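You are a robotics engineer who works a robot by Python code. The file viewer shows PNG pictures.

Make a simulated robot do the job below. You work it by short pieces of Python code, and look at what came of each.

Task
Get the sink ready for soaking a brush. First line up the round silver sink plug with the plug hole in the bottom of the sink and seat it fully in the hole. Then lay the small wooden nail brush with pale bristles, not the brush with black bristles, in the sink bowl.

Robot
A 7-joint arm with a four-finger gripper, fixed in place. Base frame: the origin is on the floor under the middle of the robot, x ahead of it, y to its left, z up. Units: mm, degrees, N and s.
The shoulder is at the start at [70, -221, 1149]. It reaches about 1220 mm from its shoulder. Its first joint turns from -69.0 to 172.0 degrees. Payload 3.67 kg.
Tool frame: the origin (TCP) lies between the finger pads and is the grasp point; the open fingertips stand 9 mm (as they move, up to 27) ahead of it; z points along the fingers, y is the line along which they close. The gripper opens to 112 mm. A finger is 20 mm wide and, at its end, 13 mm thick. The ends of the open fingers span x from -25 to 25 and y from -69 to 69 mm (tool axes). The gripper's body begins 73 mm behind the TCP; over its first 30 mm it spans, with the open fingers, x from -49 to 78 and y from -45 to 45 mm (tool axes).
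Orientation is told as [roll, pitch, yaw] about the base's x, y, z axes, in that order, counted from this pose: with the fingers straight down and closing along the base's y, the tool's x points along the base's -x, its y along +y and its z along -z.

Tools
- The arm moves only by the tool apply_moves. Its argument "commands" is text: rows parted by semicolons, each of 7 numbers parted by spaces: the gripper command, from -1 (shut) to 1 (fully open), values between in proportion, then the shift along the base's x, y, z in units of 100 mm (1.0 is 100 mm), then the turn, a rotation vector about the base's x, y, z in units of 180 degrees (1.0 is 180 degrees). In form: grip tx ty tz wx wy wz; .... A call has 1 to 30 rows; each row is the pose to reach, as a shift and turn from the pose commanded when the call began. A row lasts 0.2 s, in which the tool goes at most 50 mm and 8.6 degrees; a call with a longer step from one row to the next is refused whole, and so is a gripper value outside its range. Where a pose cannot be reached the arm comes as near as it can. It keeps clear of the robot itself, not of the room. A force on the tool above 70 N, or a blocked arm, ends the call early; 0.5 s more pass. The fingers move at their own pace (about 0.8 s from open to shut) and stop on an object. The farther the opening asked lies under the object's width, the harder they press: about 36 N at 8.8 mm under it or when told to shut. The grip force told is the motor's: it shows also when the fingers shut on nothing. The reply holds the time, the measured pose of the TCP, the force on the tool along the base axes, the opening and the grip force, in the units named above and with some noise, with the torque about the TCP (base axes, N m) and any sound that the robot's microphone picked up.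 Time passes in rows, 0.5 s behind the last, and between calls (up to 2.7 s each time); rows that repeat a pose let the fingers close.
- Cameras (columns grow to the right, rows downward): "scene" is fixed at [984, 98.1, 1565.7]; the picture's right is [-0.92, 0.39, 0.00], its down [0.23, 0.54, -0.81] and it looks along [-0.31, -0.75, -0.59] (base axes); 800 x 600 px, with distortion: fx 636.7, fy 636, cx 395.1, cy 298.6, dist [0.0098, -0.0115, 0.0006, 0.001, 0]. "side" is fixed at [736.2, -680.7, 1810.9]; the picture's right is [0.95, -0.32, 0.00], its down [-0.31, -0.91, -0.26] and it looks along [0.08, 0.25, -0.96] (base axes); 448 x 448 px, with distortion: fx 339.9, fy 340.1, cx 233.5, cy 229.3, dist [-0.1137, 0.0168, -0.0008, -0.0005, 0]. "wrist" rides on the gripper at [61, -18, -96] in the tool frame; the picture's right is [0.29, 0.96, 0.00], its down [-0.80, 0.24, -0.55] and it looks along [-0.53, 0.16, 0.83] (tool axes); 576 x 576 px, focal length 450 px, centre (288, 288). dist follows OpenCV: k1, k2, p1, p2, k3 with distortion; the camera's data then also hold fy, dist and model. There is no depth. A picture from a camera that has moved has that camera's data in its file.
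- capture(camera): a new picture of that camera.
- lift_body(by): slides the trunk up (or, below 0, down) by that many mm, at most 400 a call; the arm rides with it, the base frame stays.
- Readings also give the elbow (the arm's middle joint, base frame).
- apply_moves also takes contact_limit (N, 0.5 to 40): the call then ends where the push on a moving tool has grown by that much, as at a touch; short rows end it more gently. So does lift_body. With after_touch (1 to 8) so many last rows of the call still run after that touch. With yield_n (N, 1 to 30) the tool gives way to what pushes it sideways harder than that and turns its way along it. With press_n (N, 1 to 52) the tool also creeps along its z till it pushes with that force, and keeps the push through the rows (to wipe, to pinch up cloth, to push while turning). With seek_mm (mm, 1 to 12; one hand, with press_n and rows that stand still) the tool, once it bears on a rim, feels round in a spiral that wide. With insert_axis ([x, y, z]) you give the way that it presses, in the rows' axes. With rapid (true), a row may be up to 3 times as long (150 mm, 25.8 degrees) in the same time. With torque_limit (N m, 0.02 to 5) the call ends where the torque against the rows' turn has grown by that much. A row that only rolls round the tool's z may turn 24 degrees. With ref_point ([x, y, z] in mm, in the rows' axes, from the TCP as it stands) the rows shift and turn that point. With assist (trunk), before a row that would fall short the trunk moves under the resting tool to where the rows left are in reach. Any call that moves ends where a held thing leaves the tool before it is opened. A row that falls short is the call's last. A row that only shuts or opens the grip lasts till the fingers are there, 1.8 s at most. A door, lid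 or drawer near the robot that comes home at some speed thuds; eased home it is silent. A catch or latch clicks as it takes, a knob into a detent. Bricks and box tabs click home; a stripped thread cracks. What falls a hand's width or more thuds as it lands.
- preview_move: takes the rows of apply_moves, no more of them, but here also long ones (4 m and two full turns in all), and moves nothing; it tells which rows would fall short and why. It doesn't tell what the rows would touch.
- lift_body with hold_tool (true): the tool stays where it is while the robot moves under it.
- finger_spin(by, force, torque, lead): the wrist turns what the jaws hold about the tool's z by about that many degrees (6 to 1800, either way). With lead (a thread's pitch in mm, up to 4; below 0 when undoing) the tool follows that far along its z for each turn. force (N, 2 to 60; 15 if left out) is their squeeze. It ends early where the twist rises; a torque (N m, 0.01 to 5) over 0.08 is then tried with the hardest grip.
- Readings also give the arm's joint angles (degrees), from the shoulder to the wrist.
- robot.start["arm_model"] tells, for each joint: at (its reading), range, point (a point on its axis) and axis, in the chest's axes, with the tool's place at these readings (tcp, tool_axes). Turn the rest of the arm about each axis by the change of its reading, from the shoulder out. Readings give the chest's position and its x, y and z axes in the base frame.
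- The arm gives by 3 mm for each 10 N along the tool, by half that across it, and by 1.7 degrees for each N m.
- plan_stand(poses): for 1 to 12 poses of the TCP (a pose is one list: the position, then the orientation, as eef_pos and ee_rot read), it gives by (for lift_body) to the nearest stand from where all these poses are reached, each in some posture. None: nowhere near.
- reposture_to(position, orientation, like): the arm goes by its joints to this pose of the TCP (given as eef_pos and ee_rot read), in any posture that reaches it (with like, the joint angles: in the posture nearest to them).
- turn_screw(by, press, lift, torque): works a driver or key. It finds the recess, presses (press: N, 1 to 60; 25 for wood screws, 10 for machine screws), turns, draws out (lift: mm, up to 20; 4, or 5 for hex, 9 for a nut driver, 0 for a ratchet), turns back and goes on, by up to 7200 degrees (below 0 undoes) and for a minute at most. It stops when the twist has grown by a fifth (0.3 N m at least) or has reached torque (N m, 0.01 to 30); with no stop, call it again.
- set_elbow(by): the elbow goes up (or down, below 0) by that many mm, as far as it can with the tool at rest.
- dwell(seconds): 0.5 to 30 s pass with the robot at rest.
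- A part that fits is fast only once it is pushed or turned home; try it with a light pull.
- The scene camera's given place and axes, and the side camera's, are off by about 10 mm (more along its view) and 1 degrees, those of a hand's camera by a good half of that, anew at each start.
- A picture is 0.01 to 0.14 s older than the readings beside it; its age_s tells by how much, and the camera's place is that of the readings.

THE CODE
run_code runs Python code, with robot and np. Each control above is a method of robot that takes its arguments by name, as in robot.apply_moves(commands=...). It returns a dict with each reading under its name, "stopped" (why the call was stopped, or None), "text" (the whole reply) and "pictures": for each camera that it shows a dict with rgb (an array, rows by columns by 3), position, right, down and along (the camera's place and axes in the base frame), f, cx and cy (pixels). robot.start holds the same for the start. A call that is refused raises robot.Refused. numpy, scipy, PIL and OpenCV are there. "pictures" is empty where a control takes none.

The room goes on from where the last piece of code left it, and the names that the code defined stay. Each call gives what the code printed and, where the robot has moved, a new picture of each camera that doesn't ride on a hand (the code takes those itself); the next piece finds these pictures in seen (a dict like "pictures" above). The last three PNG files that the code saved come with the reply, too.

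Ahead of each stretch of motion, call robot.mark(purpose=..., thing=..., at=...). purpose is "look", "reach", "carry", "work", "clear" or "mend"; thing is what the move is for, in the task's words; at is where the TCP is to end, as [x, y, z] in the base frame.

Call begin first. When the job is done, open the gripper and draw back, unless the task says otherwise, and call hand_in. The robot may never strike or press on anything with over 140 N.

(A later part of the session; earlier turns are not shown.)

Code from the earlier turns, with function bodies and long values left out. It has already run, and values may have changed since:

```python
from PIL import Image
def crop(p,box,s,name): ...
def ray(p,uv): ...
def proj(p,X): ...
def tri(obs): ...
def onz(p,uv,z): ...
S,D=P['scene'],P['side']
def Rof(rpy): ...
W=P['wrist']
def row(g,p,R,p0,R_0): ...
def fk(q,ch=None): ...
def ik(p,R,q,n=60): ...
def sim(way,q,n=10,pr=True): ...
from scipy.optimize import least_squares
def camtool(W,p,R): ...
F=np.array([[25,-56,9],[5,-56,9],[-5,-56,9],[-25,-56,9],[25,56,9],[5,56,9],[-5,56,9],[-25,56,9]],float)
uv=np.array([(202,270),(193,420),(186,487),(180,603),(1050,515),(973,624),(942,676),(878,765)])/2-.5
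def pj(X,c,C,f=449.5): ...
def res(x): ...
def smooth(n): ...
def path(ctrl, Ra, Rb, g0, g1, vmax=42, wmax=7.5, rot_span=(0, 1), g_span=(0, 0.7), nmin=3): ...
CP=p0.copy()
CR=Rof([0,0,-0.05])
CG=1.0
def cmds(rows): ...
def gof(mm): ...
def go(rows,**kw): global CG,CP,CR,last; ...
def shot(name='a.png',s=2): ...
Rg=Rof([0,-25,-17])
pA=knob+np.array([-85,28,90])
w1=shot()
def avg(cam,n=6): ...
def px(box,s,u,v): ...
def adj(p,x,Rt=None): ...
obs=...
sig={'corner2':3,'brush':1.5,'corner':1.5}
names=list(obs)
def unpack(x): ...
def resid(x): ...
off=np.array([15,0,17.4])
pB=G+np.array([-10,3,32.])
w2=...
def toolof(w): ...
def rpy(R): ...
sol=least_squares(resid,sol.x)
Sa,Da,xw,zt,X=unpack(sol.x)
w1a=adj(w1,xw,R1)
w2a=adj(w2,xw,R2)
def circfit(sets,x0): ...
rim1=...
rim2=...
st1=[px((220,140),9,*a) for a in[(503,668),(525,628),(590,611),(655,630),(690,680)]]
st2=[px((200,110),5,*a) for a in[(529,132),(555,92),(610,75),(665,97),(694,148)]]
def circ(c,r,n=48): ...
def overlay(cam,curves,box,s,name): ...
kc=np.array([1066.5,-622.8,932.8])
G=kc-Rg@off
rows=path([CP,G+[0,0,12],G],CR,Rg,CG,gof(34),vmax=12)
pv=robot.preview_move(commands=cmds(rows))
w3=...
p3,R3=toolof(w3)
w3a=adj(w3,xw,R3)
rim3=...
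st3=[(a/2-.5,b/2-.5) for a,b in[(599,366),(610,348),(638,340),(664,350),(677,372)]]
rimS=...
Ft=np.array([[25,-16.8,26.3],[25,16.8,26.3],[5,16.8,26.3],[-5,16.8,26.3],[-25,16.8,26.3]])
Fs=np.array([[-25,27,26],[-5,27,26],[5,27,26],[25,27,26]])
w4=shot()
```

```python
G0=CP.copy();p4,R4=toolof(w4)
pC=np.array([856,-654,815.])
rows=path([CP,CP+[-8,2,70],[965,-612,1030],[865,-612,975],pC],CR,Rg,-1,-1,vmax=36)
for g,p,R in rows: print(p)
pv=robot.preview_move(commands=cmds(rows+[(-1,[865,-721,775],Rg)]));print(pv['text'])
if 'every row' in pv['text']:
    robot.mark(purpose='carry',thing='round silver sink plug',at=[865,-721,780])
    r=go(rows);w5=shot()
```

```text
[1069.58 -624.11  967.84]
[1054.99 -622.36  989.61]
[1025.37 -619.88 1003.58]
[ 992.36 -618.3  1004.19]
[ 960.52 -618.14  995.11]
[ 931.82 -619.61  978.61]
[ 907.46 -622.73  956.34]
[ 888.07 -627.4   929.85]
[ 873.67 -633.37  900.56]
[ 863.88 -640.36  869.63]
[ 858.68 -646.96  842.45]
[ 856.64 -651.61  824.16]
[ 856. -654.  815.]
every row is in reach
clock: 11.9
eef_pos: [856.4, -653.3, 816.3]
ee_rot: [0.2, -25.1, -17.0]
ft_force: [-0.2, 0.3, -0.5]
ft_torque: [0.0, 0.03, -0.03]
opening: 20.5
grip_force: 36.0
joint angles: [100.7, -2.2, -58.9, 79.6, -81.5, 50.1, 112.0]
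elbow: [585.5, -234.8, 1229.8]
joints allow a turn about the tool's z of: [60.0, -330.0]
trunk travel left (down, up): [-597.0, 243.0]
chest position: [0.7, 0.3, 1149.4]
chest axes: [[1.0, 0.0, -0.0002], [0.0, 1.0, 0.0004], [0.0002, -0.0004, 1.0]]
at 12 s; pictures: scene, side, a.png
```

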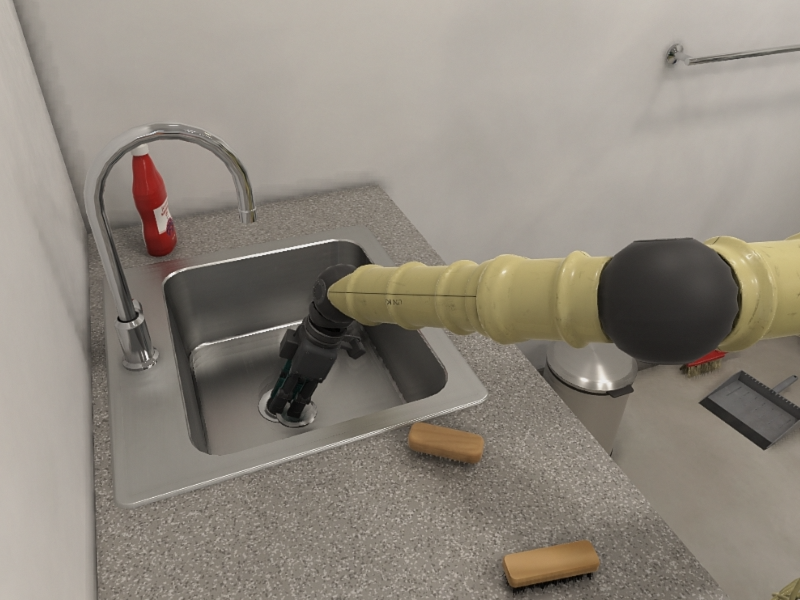

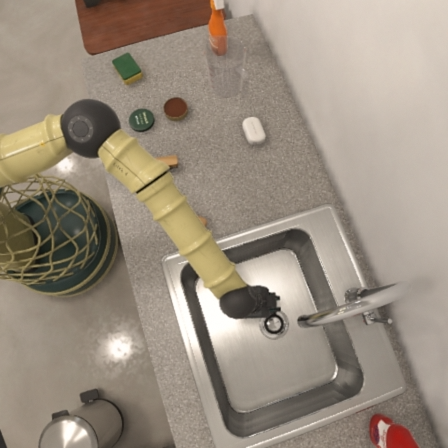

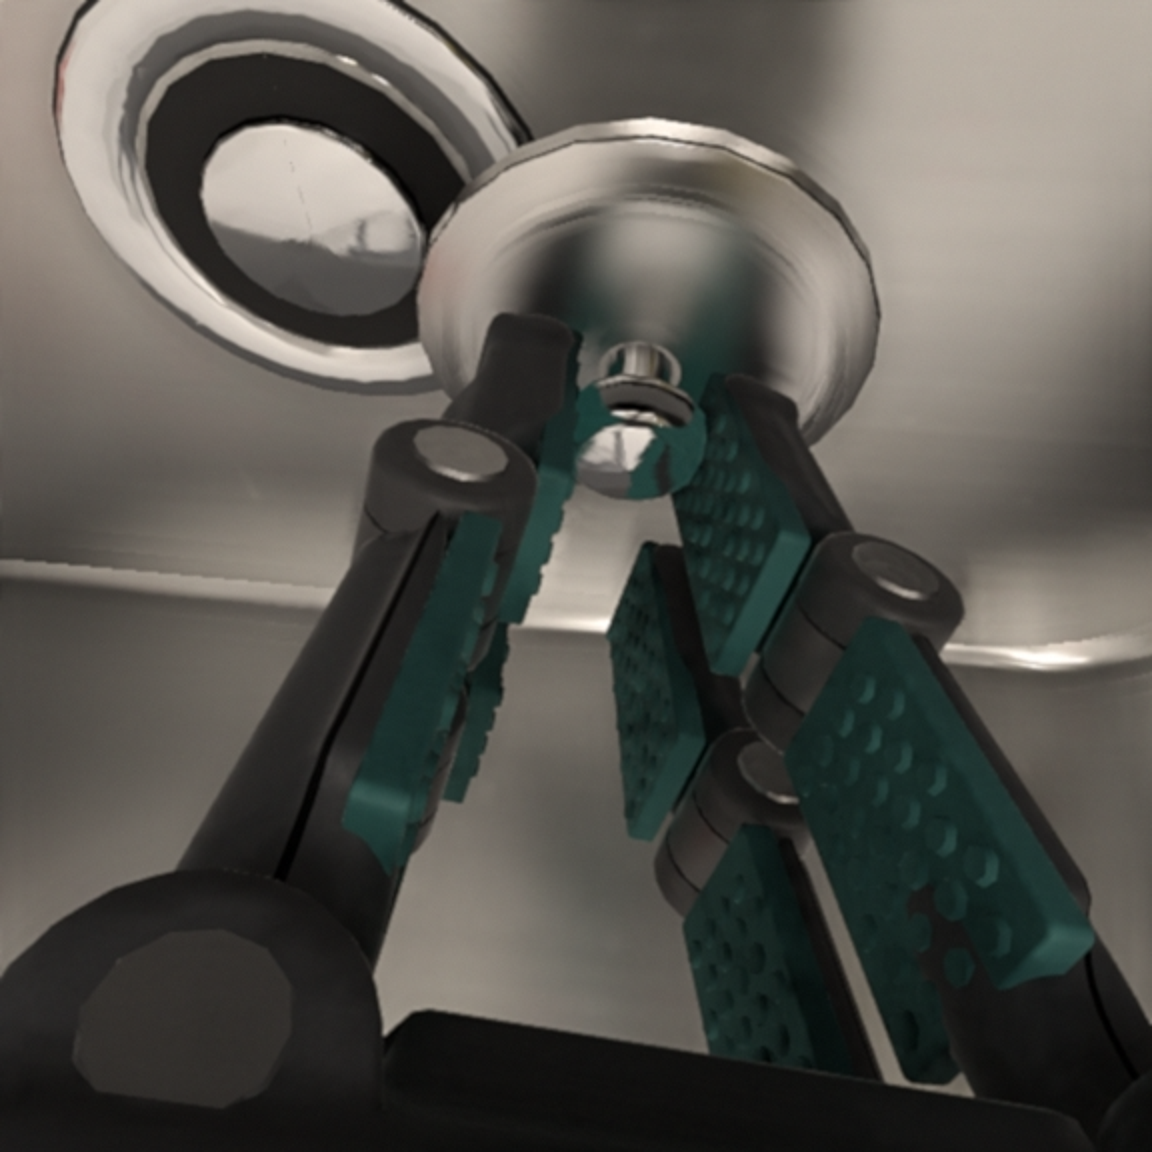

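```python
S5,D5=seen['scene'],seen['side']
crop(w5,(10,0,290,210),5,'a.png')
im=np.hstack([S['rgb'][370:440,250:330],S5['rgb'][370:440,250:330]]);Image.fromarray(im).resize((1600,700),Image.BICUBIC).save('b.png')
crop(W,(95,310,175,375),14,'c.png')
print(toolof(w5)[0],rpy(toolof(w5)[1]),p4,rpy(R4))
```

```text
[ 855.17 -654.19  816.19] [  0.26 -25.11 -17.01] [1071.56 -623.9   956.82] [  0.16 -25.02 -16.94]
at 12 s; pictures: a.png, b.png, c.png
```

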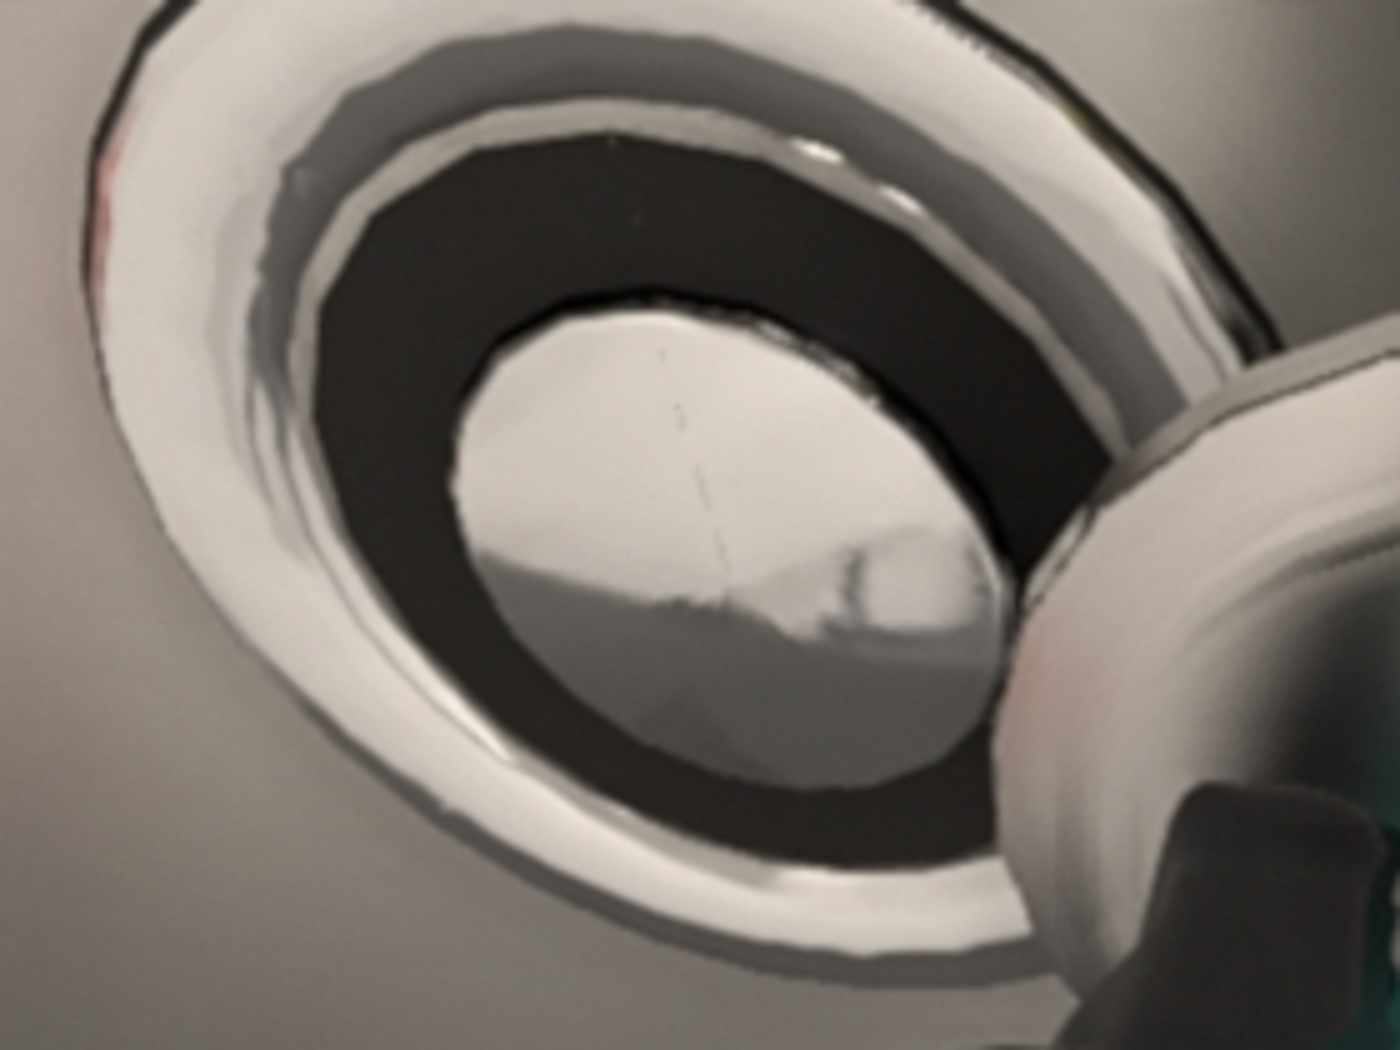

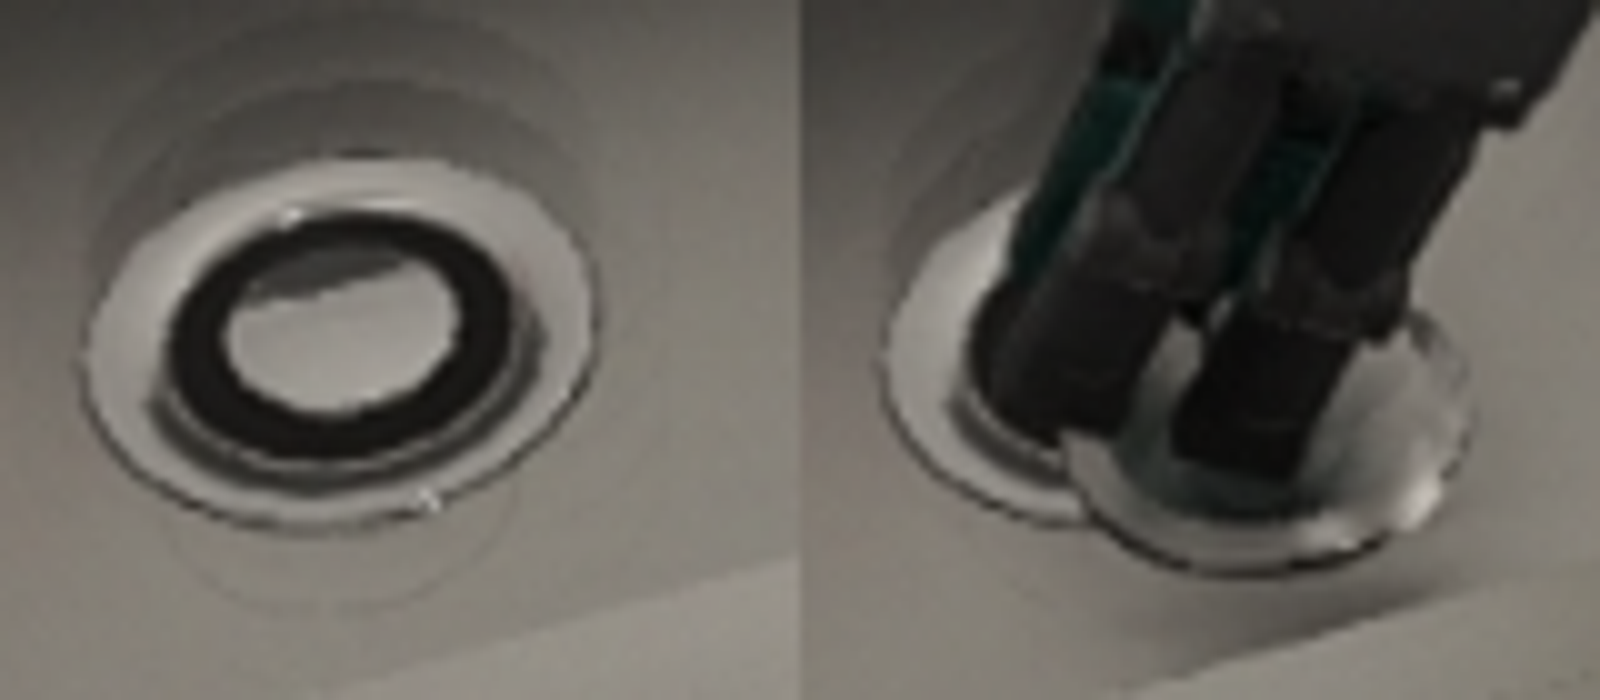

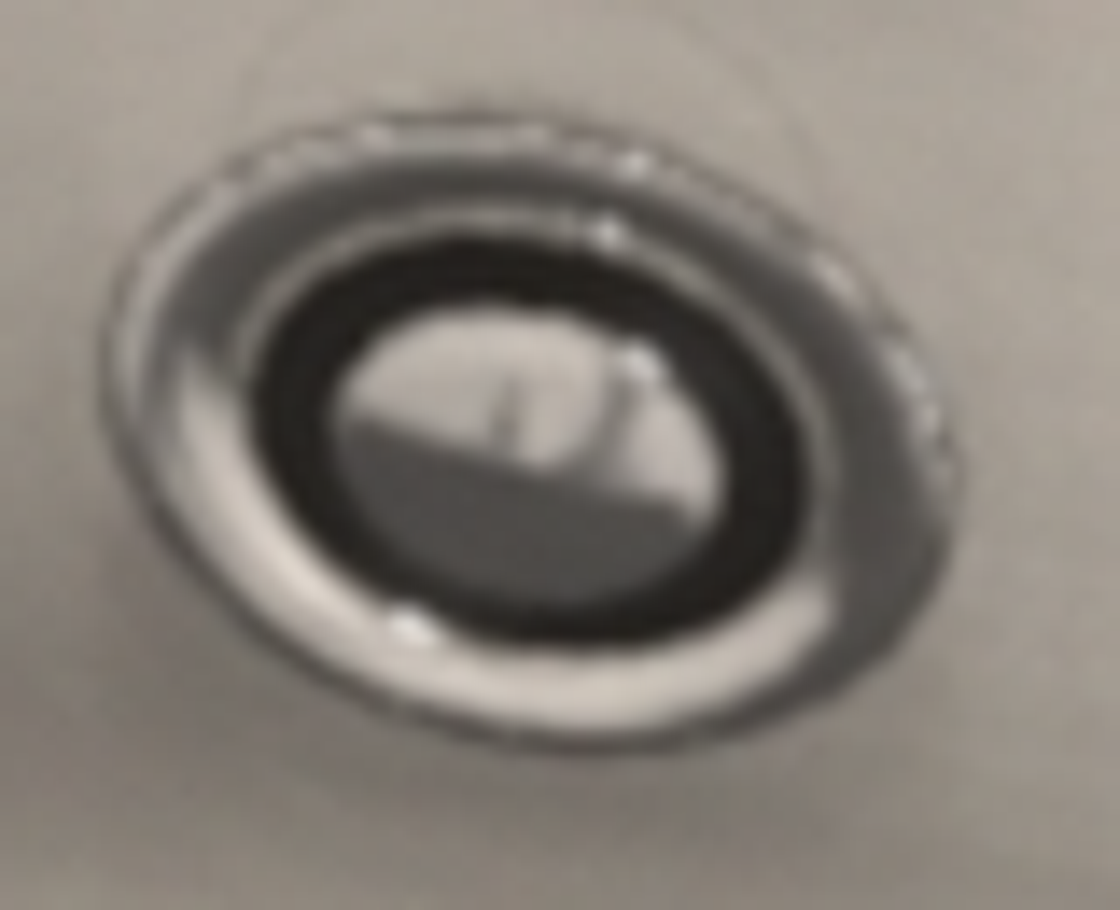

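```python
dr5=[px((10,0),5,*a) for a in[(130,50),(90,150),(82,260),(105,400),(160,530),(250,660),(370,775),(510,875),(660,945),(820,985),(980,985),(1280,340),(1180,195),(1050,75),(950,2)]]
bl5=[px((10,0),5,*a) for a in[(320,310),(375,215),(475,155),(610,135),(760,162),(910,238),(1030,340),(1115,460),(315,420),(345,530),(410,640),(505,735),(620,810),(755,860),(890,870),(990,857)]]
drS=[px((250,370),10,*a) for a in[(78,370),(110,270),(220,183),(370,153),(500,175),(580,240),(602,310),(565,420),(450,503),(300,531),(170,498),(100,435)]]
blS=[px((250,370),10,*a) for a in[(165,355),(205,275),(300,218),(400,210),(485,250),(514,320),(475,400),(390,448),(290,458),(200,420)]]
drW=[px((95,310),14,*a) for a in[(98,360),(140,240),(270,145),(480,110),(700,170),(870,290),(965,470),(900,650),(740,740),(580,757),(380,705),(200,580)]]
drD=[px((240,230),6,*a) for a in[(114,566),(140,500),(204,473),(268,500),(295,566),(268,632),(204,658),(140,632)]]
rim5=[(a/2-.5,b/2-.5) for a,b in[(418,305),(432,242),(472,191),(542,150),(647,131),(752,154),(827,207),(867,264),(879,322),(862,385),(820,440),(445,388)]]
rimS5=[px((250,370),10,a-800,b) for a,b in[(1060,445),(1085,510),(1150,555),(1250,570),(1350,550),(1430,495),(1472,410),(1455,345),(1420,310)]]
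rimD=[px((240,230),6,*a) for a in[(537,207),(560,155),(611,134),(663,155),(685,207),(663,259),(611,281),(560,259)]]
WS=[W,w1,w2,w3,w5]
cmdp=[np.array([427,-596.5,1166.2]),pA,pB,G,pC]
for w in (w3,w5):
    if 'tcp0' not in w: w['tcp0']=w['tcp'];p,R=toolof(w);w['tcp']=p;w['rot']=rpy(R)
pn=['brush','corner','knobtop','corner2']
def cres(cam,us,c,r,sg=.7):
    d=np.linalg.norm(cam['position']-c)/cam['f']
    return np.array([np.linalg.norm(onz(cam,u,c[2])[:2]-c[:2])-r for u in us])/d/sg/1.5
def un2(x):
    o={};i=0
    for k,n in[('S',6),('D',6),('w',6),('dp',15),('X',12),('plug',4),('drain',4),('bl',2)]:o[k]=x[i:i+n];i+=n
    o['Sa']=adj(S,o['S']);o['Da']=adj(D,o['D']);o['ws']=[];o['tp']=[]
    for w,d in zip(WS,o['dp'].reshape(-1,3)):
        a=adj(w,o['w'],Rof(w['rot']));a['position']=a['position']+d;o['ws'].append(a);o['tp'].append((w['tcp']+d,Rof(w['rot'])))
    p3_,R3_=o['tp'][3];p5_,R5_=o['tp'][4]
    o['pt']=R3_.T@(o['plug'][:3]-p3_)+[-.1,.4,0];o['p5']=p5_+R5_@o['pt']
    return o
def res2(x):
    o=un2(x);Sa,Da,ws,tp=o['Sa'],o['Da'],o['ws'],o['tp']
    out=[o['S'][:3]/8,o['S'][3:]/.7,o['D'][:3]/8,o['D'][3:]/.7,o['w'][:3]/4,o['w'][3:]/.4,o['dp']/.9]
    out+=[(t[0]-w['tcp0'])/.9 for t,w in zip(tp,WS)]
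    for n,Xi in zip(pn,o['X'].reshape(-1,3)):
        for c,u in obs[n]:
            cam={'S':Sa,'D':Da}[c] if isinstance(c,str) else ws[[c is w for w in WS].index(True)]
            out.append((proj(cam,Xi)[0]-u)/sig.get(n,1.2))
    T=lambda i,F:np.array(F,float)@tp[i][1].T+tp[i][0]
    out.append((proj(ws[0],T(0,F))-uv).ravel()/3)
    z=25.5
    out.append((proj(ws[1],T(1,[[25,-23.1,z],[25,23.1,z],[5,23.1,z],[-5,23.1,z],[-25,23.1,z]]))-(np.array([(489,307),(802,399),(748,511),(725,563),(681,654)])/2-.5)).ravel()/3)
    out.append((proj(Sa,T(0,[[-25,-56,9],[-5,-56,9],[5,-56,9],[25,-56,9],[-25,67,9],[25,67,9]]))-[px((510,90),8,*a) for a in[(175,594),(265,581),(311,568),(399,556),(552,879),(815,824)]]).ravel()/1.2)
    out.append((proj(Sa,T(1,[[-25,33,z],[-5,33,z],[5,33,z],[25,33,z]]))-[px((100,280),8,*a) for a in[(549,600),(680,632),(735,648),(862,682)]]).ravel()/1.2)
    out.append((proj(Sa,T(3,[[-25,27,26],[-5,27,26],[5,27,26],[25,27,26]]))-[px((90,330),10,*a) for a in[(130,716),(288,752),(362,770),(518,803)]]).ravel()/1.2)
    pl,dr=o['plug'],o['drain']
    for c,us in[(ws[1],rim1),(ws[2],rim2),(ws[3],rim3)]:out.append(cres(c,us,pl[:3],pl[3],1.5))
    for c,us in[(Sa,rimS),(Da,rimD)]:out.append(cres(c,us,pl[:3],pl[3]))
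    out.append(cres(Sa,rimS5,o['p5'],pl[3]))
    for c,us,sg in[(ws[4],dr5,1.5),(ws[0],drW,.8),(Sa,drS,.7),(Da,drD,.7)]:out.append(cres(c,us,dr[:3],dr[3],sg))
    for c,us,sg in[(ws[4],bl5,1.5),(Sa,blS,.7)]:out.append(cres(c,us,dr[:3]+[0,0,o['bl'][0]],o['bl'][1],sg))
    return np.concatenate(out)
x0=np.r_[sol.x[:18],np.zeros(15),np.ravel([X[names.index(n)] for n in pn]),1066,-623,915,34,859,-721,737,44,-2,29]
sol2=least_squares(res2,x0,max_nfev=12);o=un2(sol2.x)
for k in['S','D','w','dp','X','plug','drain','bl','pt','p5']:print(k,o[k])
print(np.abs(sol2.fun).max(),np.std(sol2.fun),'delta',o['drain'][:3]-o['p5'],o['tp'][4][0])
```

```text
S [-3.93 -0.15 -1.04  0.63  0.18  0.68]
D [ 0.78 -1.01  0.18  0.61 -0.38  0.39]
w [ 3.14 -4.49 -0.82 -0.1  -0.12 -0.03]
dp [ 0.6   0.51 -0.04  0.59 -0.29 -0.26  0.07  1.   -1.16  0.07 -0.06 -0.32
  0.54  0.16  0.11]
X [ 710.3  -381.93  941.1   607.54 -456.52  907.89 1065.36 -623.08  937.67
 1106.46 -452.79  911.94]
plug [1065.81 -623.19  916.04   33.82]
drain [ 858.75 -715.16  739.49   45.91]
bl [ 0.31 30.86]
pt [22.74 -0.25 33.01]
p5 [ 849.39 -652.21  776.76]
1.326972108077674 0.37553112099030167 delta [  9.36 -62.95 -37.27] [ 855.71 -654.03  816.3 ]
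at 12 s; pictures: none, as the robot has not moved
```

```python
H=pC+o['drain'][:3]-o['p5']
pD=H+[0,0,14]
rows=path([CP,[H[0]-1,H[1]+8,812],pD],CR,Rg,-1,-1,vmax=20)
robot.mark(purpose='carry',thing='round silver sink plug',at=(H+[0,0,3]).tolist())
r=go(rows);w6=shot()
S6=robot.capture(camera='scene')['pictures']['scene'];crop(S6,(240,350,330,440),12,'b.png')
D6=robot.capture(camera='side')['pictures']['side'];crop(D6,(220,280,320,370),10,'c.png')
```

```text
clock: 13.4
eef_pos: [865.6, -718.0, 791.1]
ee_rot: [0.2, -25.1, -17.1]
ft_force: [1.1, -0.4, -1.2]
ft_torque: [0.0, 0.01, 0.02]
opening: 20.5
grip_force: 35.8
joint angles: [97.1, 4.8, -59.4, 70.2, -83.1, 50.6, 114.1]
elbow: [583.5, -295.2, 1193.2]
joints allow a turn about the tool's z of: [50.0, -330.0]
trunk travel left (down, up): [-597.0, 243.0]
chest position: [0.6, -1.0, 1149.8]
chest axes: [[1.0, 0.0001, -0.0005], [-0.0001, 1.0, 0.0008], [0.0005, -0.0008, 1.0]]
at 13 s; pictures: scene, side, a.png, b.png, c.png
```

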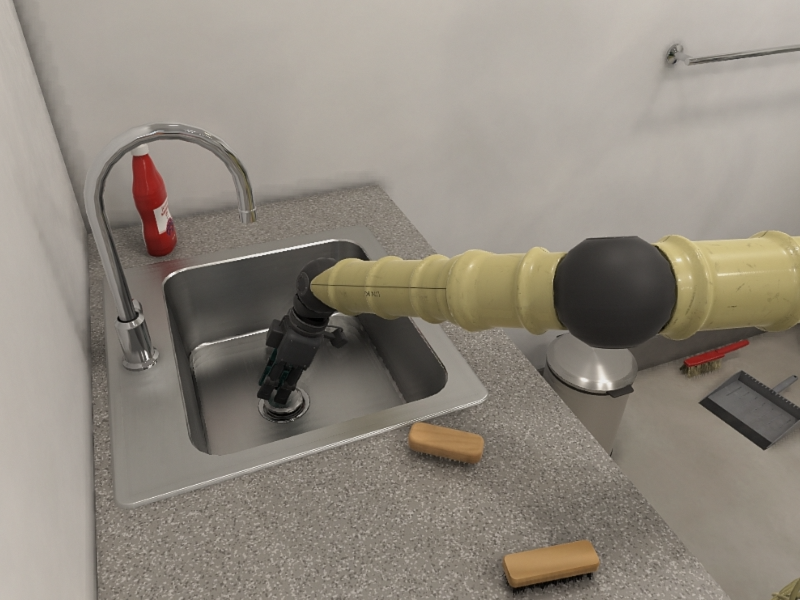

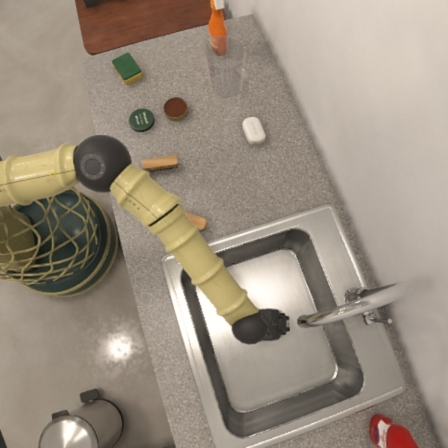

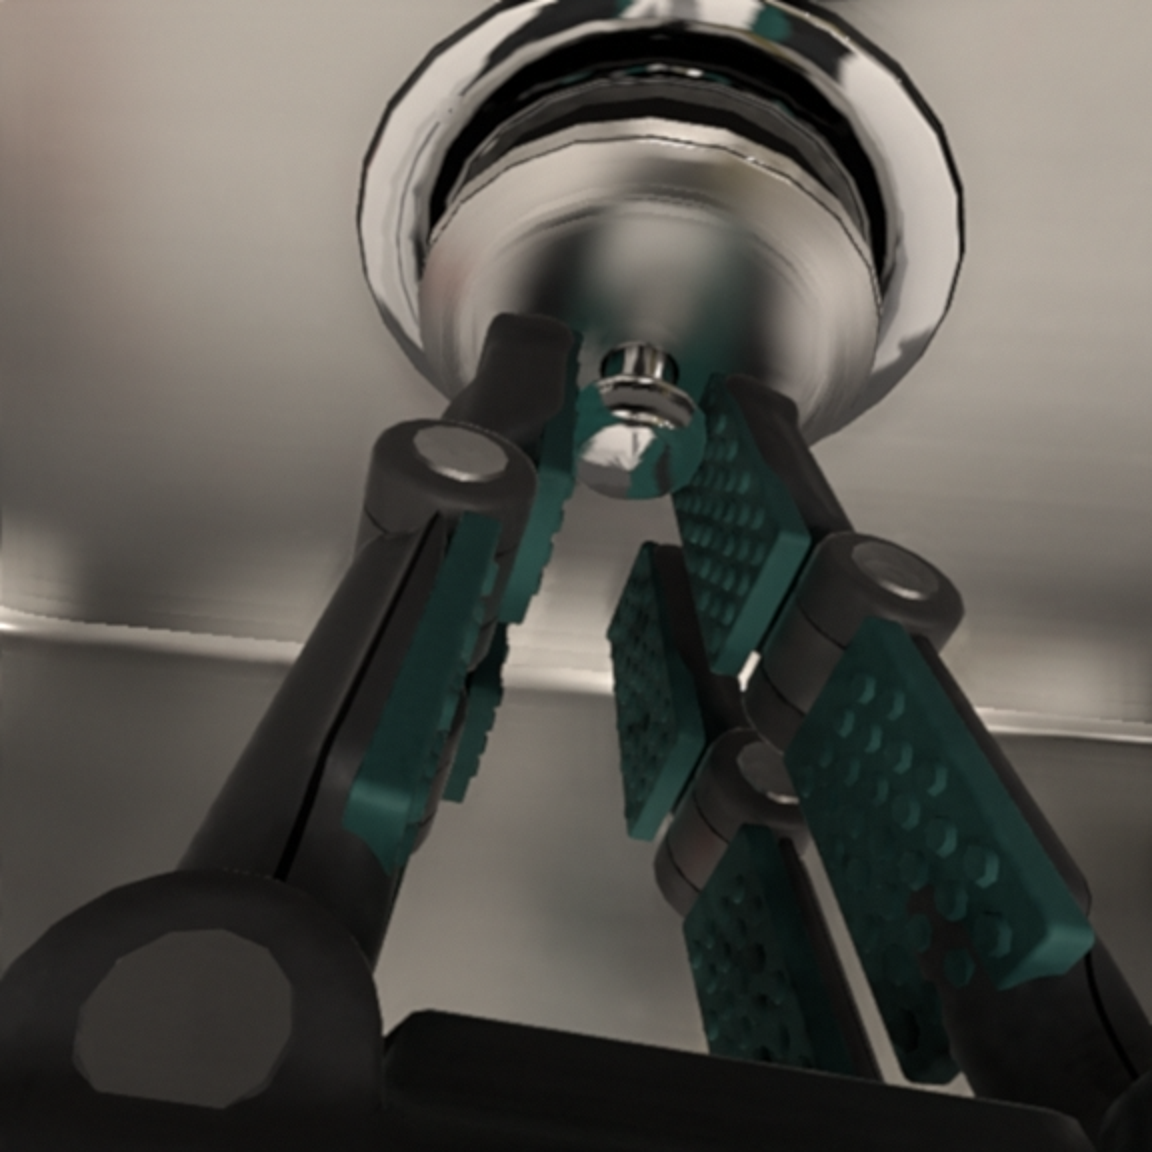

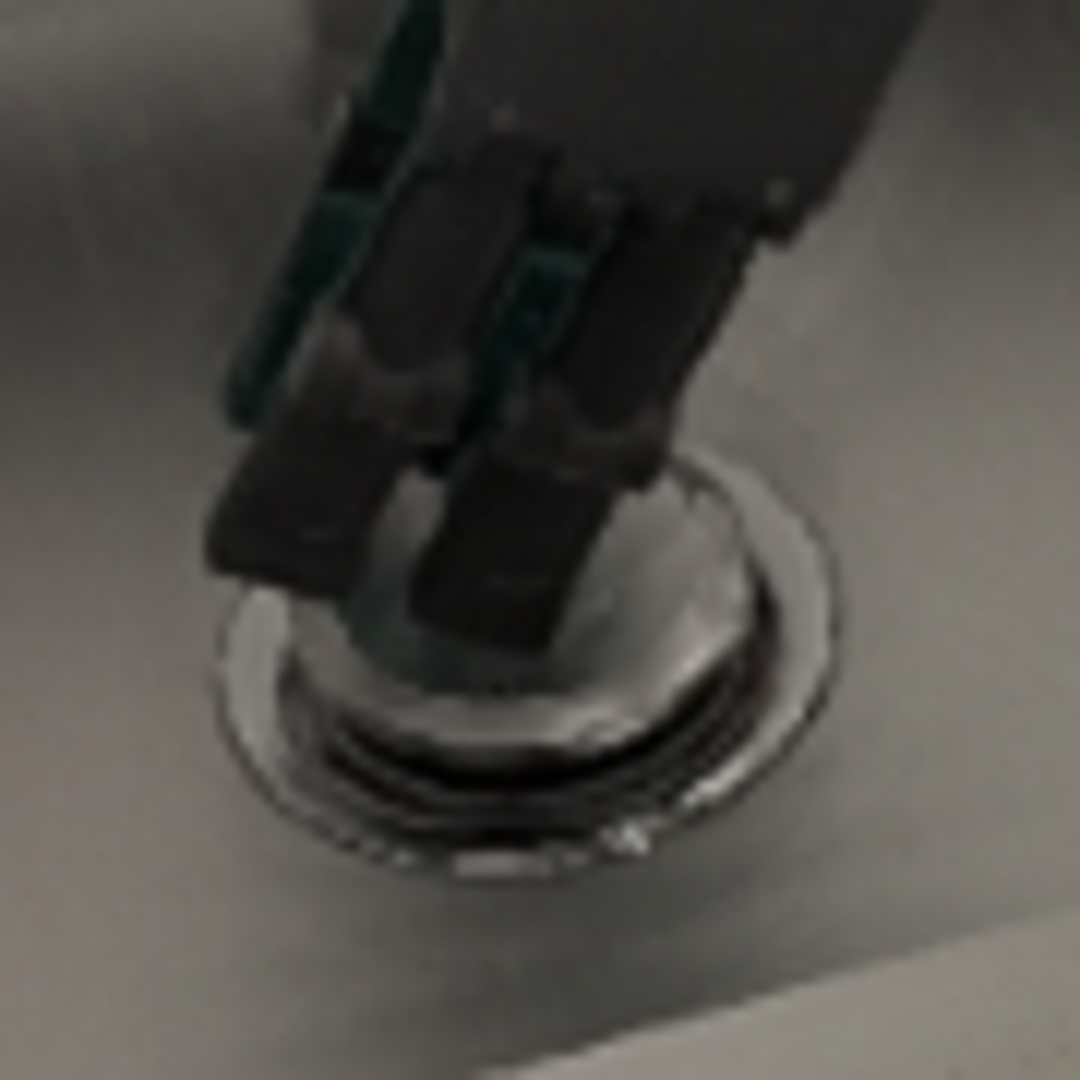

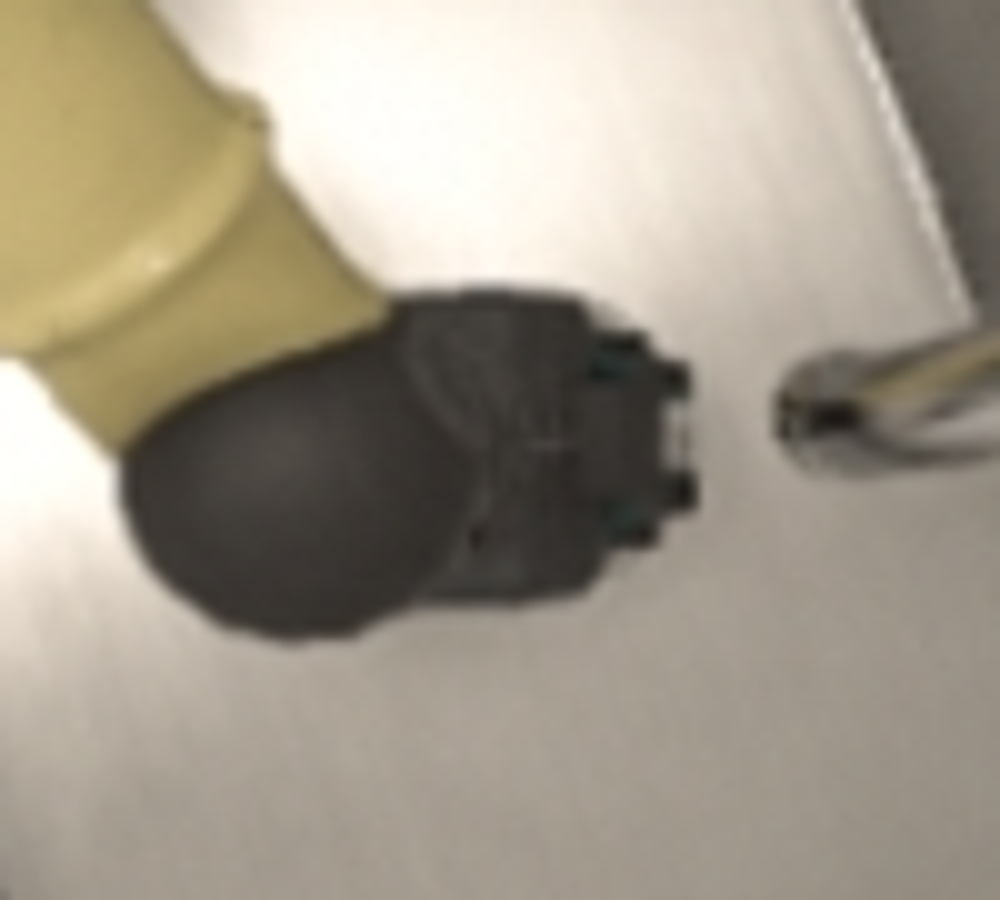

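```python
Sa,Da,xw=o['Sa'],o['Da'],o['w']
def fixr(cam,us,r,x0):
    s=least_squares(lambda x:[np.linalg.norm(onz(cam,u,x[2])[:2]-x[:2])-r for u in us],x0);return s.x
p6,R6=toolof(w6);w6a=adj(w6,xw,R6)
dr6=[(a/2-.5,b/2-.5) for a,b in[(497,2),(437,47),(390,103),(364,162),(356,222),(365,280),(388,335),(420,378),(850,28),(902,74),(943,128),(963,190),(964,248),(948,305),(916,360),(872,408)]]
dc=fixr(w6a,dr6,o['drain'][3],o['drain'][:3]);pc=fixr(w6a,rim5,o['plug'][3],o['drain'][:3]+[0,0,14])
print(dc,pc,dc-pc)
rimS6=[px((240,350),12,*a) for a in[(290,640),(320,695),(390,738),(490,752),(600,742),(680,700),(740,635),(755,580),(735,520),(690,480)]]
print(circfit([(w6a,rim5),(Sa,rimS6)],[*pc,34]),circfit([(w6a,dr6),(Sa,drS)],o['drain']))
```

```text
[ 857.75 -715.94  739.64] [ 857.65 -715.74  752.34] [  0.1  -0.2 -12.7]
(array([ 859.12, -715.63,  750.3 ,   34.04]), np.float64(2.3262828547964887)) (array([ 858.57, -715.97,  738.6 ,   46.34]), np.float64(0.5209670928591024))
at 13 s; pictures: none, as the robot has not moved
```

```python
robot.mark(purpose='carry',thing='round silver sink plug',at=(H+[0,0,1]).tolist())
rows=[(-1,CP+[0,0,-d],CR) for d in(3,6,8,10,11.5,13,14.5,16,17.5,19,20.5,22)]
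r=go(rows,contact_limit=6);w7=shot()
S7=robot.capture(camera='scene')['pictures']['scene'];crop(S7,(240,350,330,440),12,'b.png')
print(toolof(w7)[0])
```

```text
clock: 15.4
eef_pos: [865.9, -717.4, 782.4]
ee_rot: [0.2, -25.0, -17.0]
ft_force: [-0.8, 0.8, 2.0]
ft_torque: [-0.02, 0.02, -0.03]
opening: 20.5
grip_force: 35.9
joint angles: [96.4, 5.0, -59.1, 69.7, -82.9, 50.1, 114.1]
elbow: [585.6, -296.6, 1189.3]
joints allow a turn about the tool's z of: [50.0, -330.0]
trunk travel left (down, up): [-598.0, 242.0]
chest position: [0.3, -0.6, 1149.7]
chest axes: [[1.0, 0.0001, -0.0001], [-0.0001, 1.0, 0.0004], [0.0001, -0.0004, 1.0]]
stopped in row 8: the force on the tool changed by as much as was asked; the commanded pose now lies on the row's line, as far along as the tool got
[ 865.59 -718.48  782.53]
at 15 s; pictures: scene, side, a.png, b.png
```

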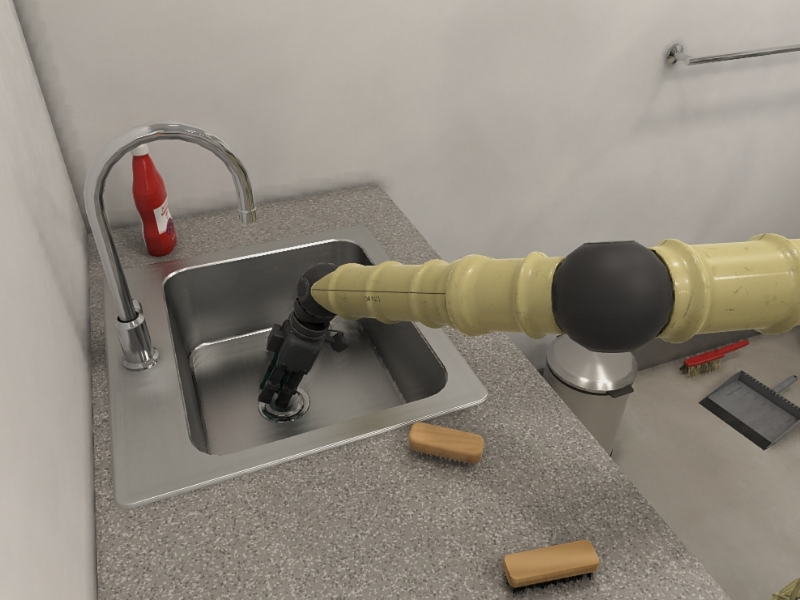

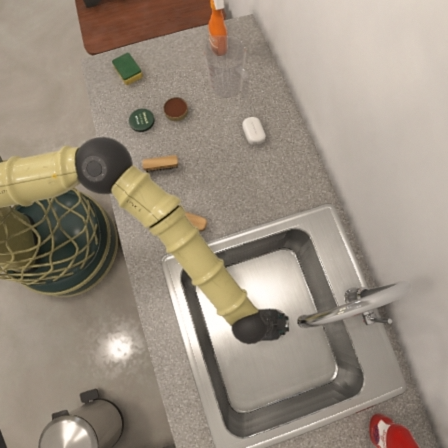

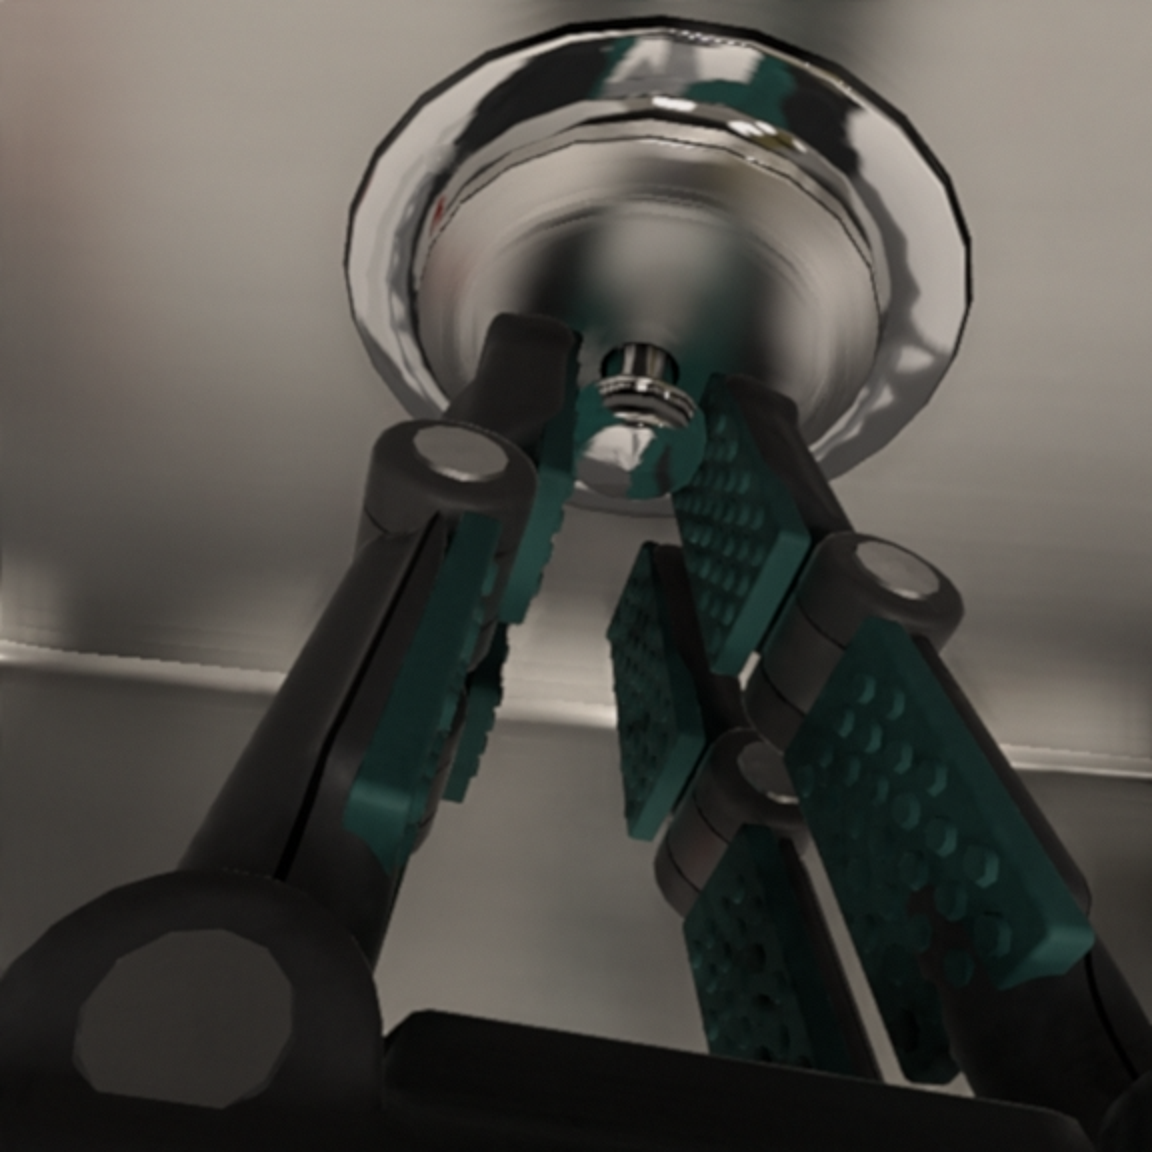

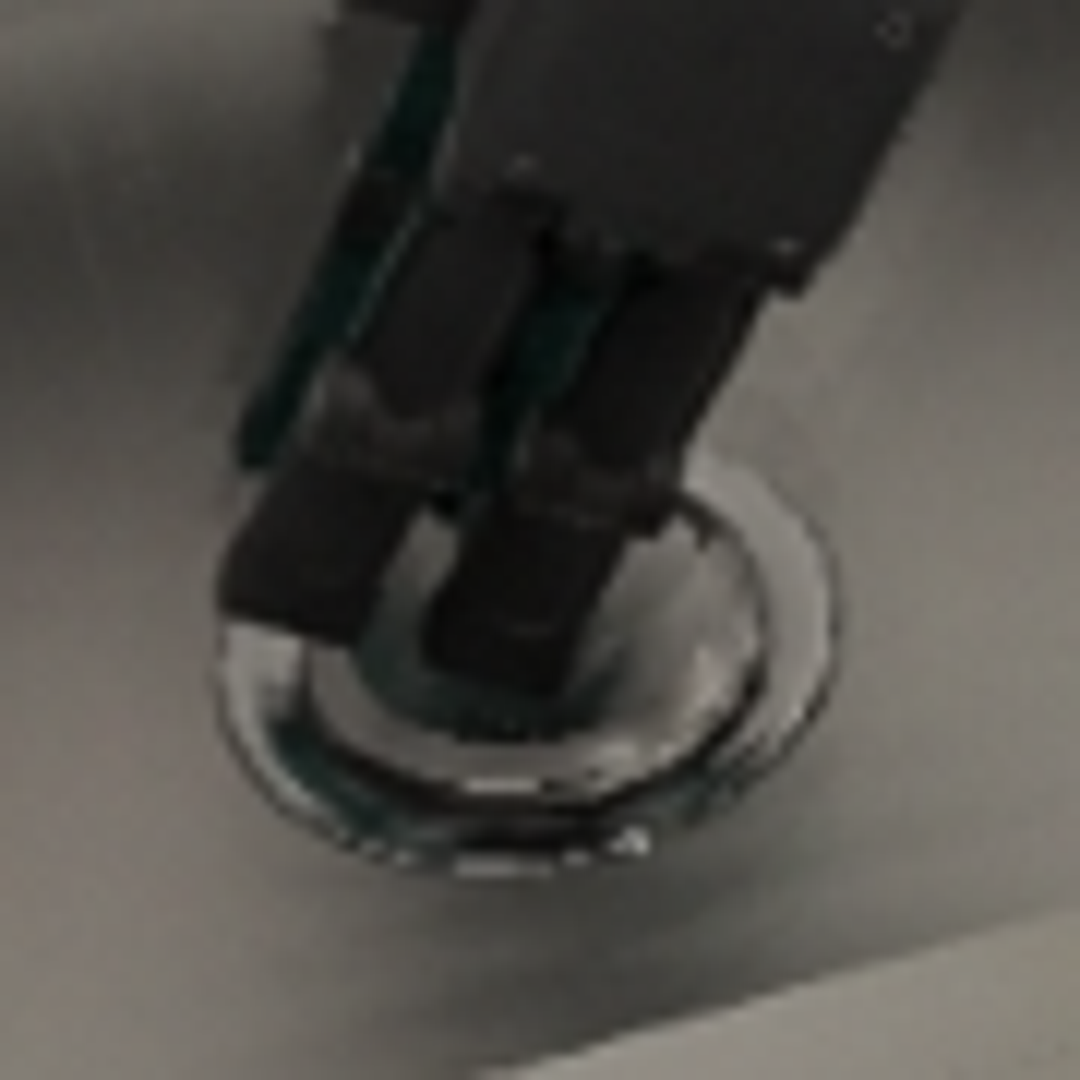

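```python
p7,R7=toolof(w7);w7a=adj(w7,xw,R7)
dr7=[(a/2-.5,b/2-.5) for a,b in[(575,22),(495,48),(427,91),(378,147),(350,208),(343,268),(354,328),(380,382),(415,420),(660,15),(748,27),(834,62),(903,110),(950,172),(972,238),(972,300),(955,358),(922,412),(878,452),(835,480),(630,516)]]
dc=fixr(w7a,dr7,o['drain'][3],o['drain'][:3]);pc=fixr(w7a,rim5,o['plug'][3],o['drain'][:3]+[0,0,4]);print(dc,pc,dc-pc)
CR=Rg
robot.mark(purpose='work',thing='round silver sink plug',at=(CP+[0,0,-2]).tolist())
r=go([(-1,CP,CR)]*8,press_n=18,insert_axis=[0,0,-1]);w8=shot()
print(toolof(w8)[0])
S8=robot.capture(camera='scene')['pictures']['scene'];crop(S8,(240,350,330,440),12,'b.png')
```

```text
[ 859.71 -716.33  739.8 ] [ 859.35 -716.63  742.68] [ 0.36  0.3  -2.88]
clock: 17.2
eef_pos: [865.8, -717.3, 782.4]
ee_rot: [0.1, -25.4, -17.0]
ft_force: [2.1, -3.3, 16.1]
mean force: [3.3, -3.53, 14.94]
ft_torque: [-0.02, 0.09, 0.02]
opening: 20.5
grip_force: 35.8
joint angles: [96.3, 5.1, -59.0, 69.6, -82.8, 50.0, 114.1]
elbow: [584.6, -301.6, 1186.3]
joints allow a turn about the tool's z of: [50.0, -330.0]
trunk travel left (down, up): [-598.0, 242.0]
chest position: [-1.6, 0.9, 1150.2]
chest axes: [[1.0, 0.0, 0.0007], [0.0, 1.0, -0.0003], [-0.0007, 0.0003, 1.0]]
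[ 863.94 -718.28  780.8 ]
at 17 s; pictures: scene, side, a.png, b.png
```

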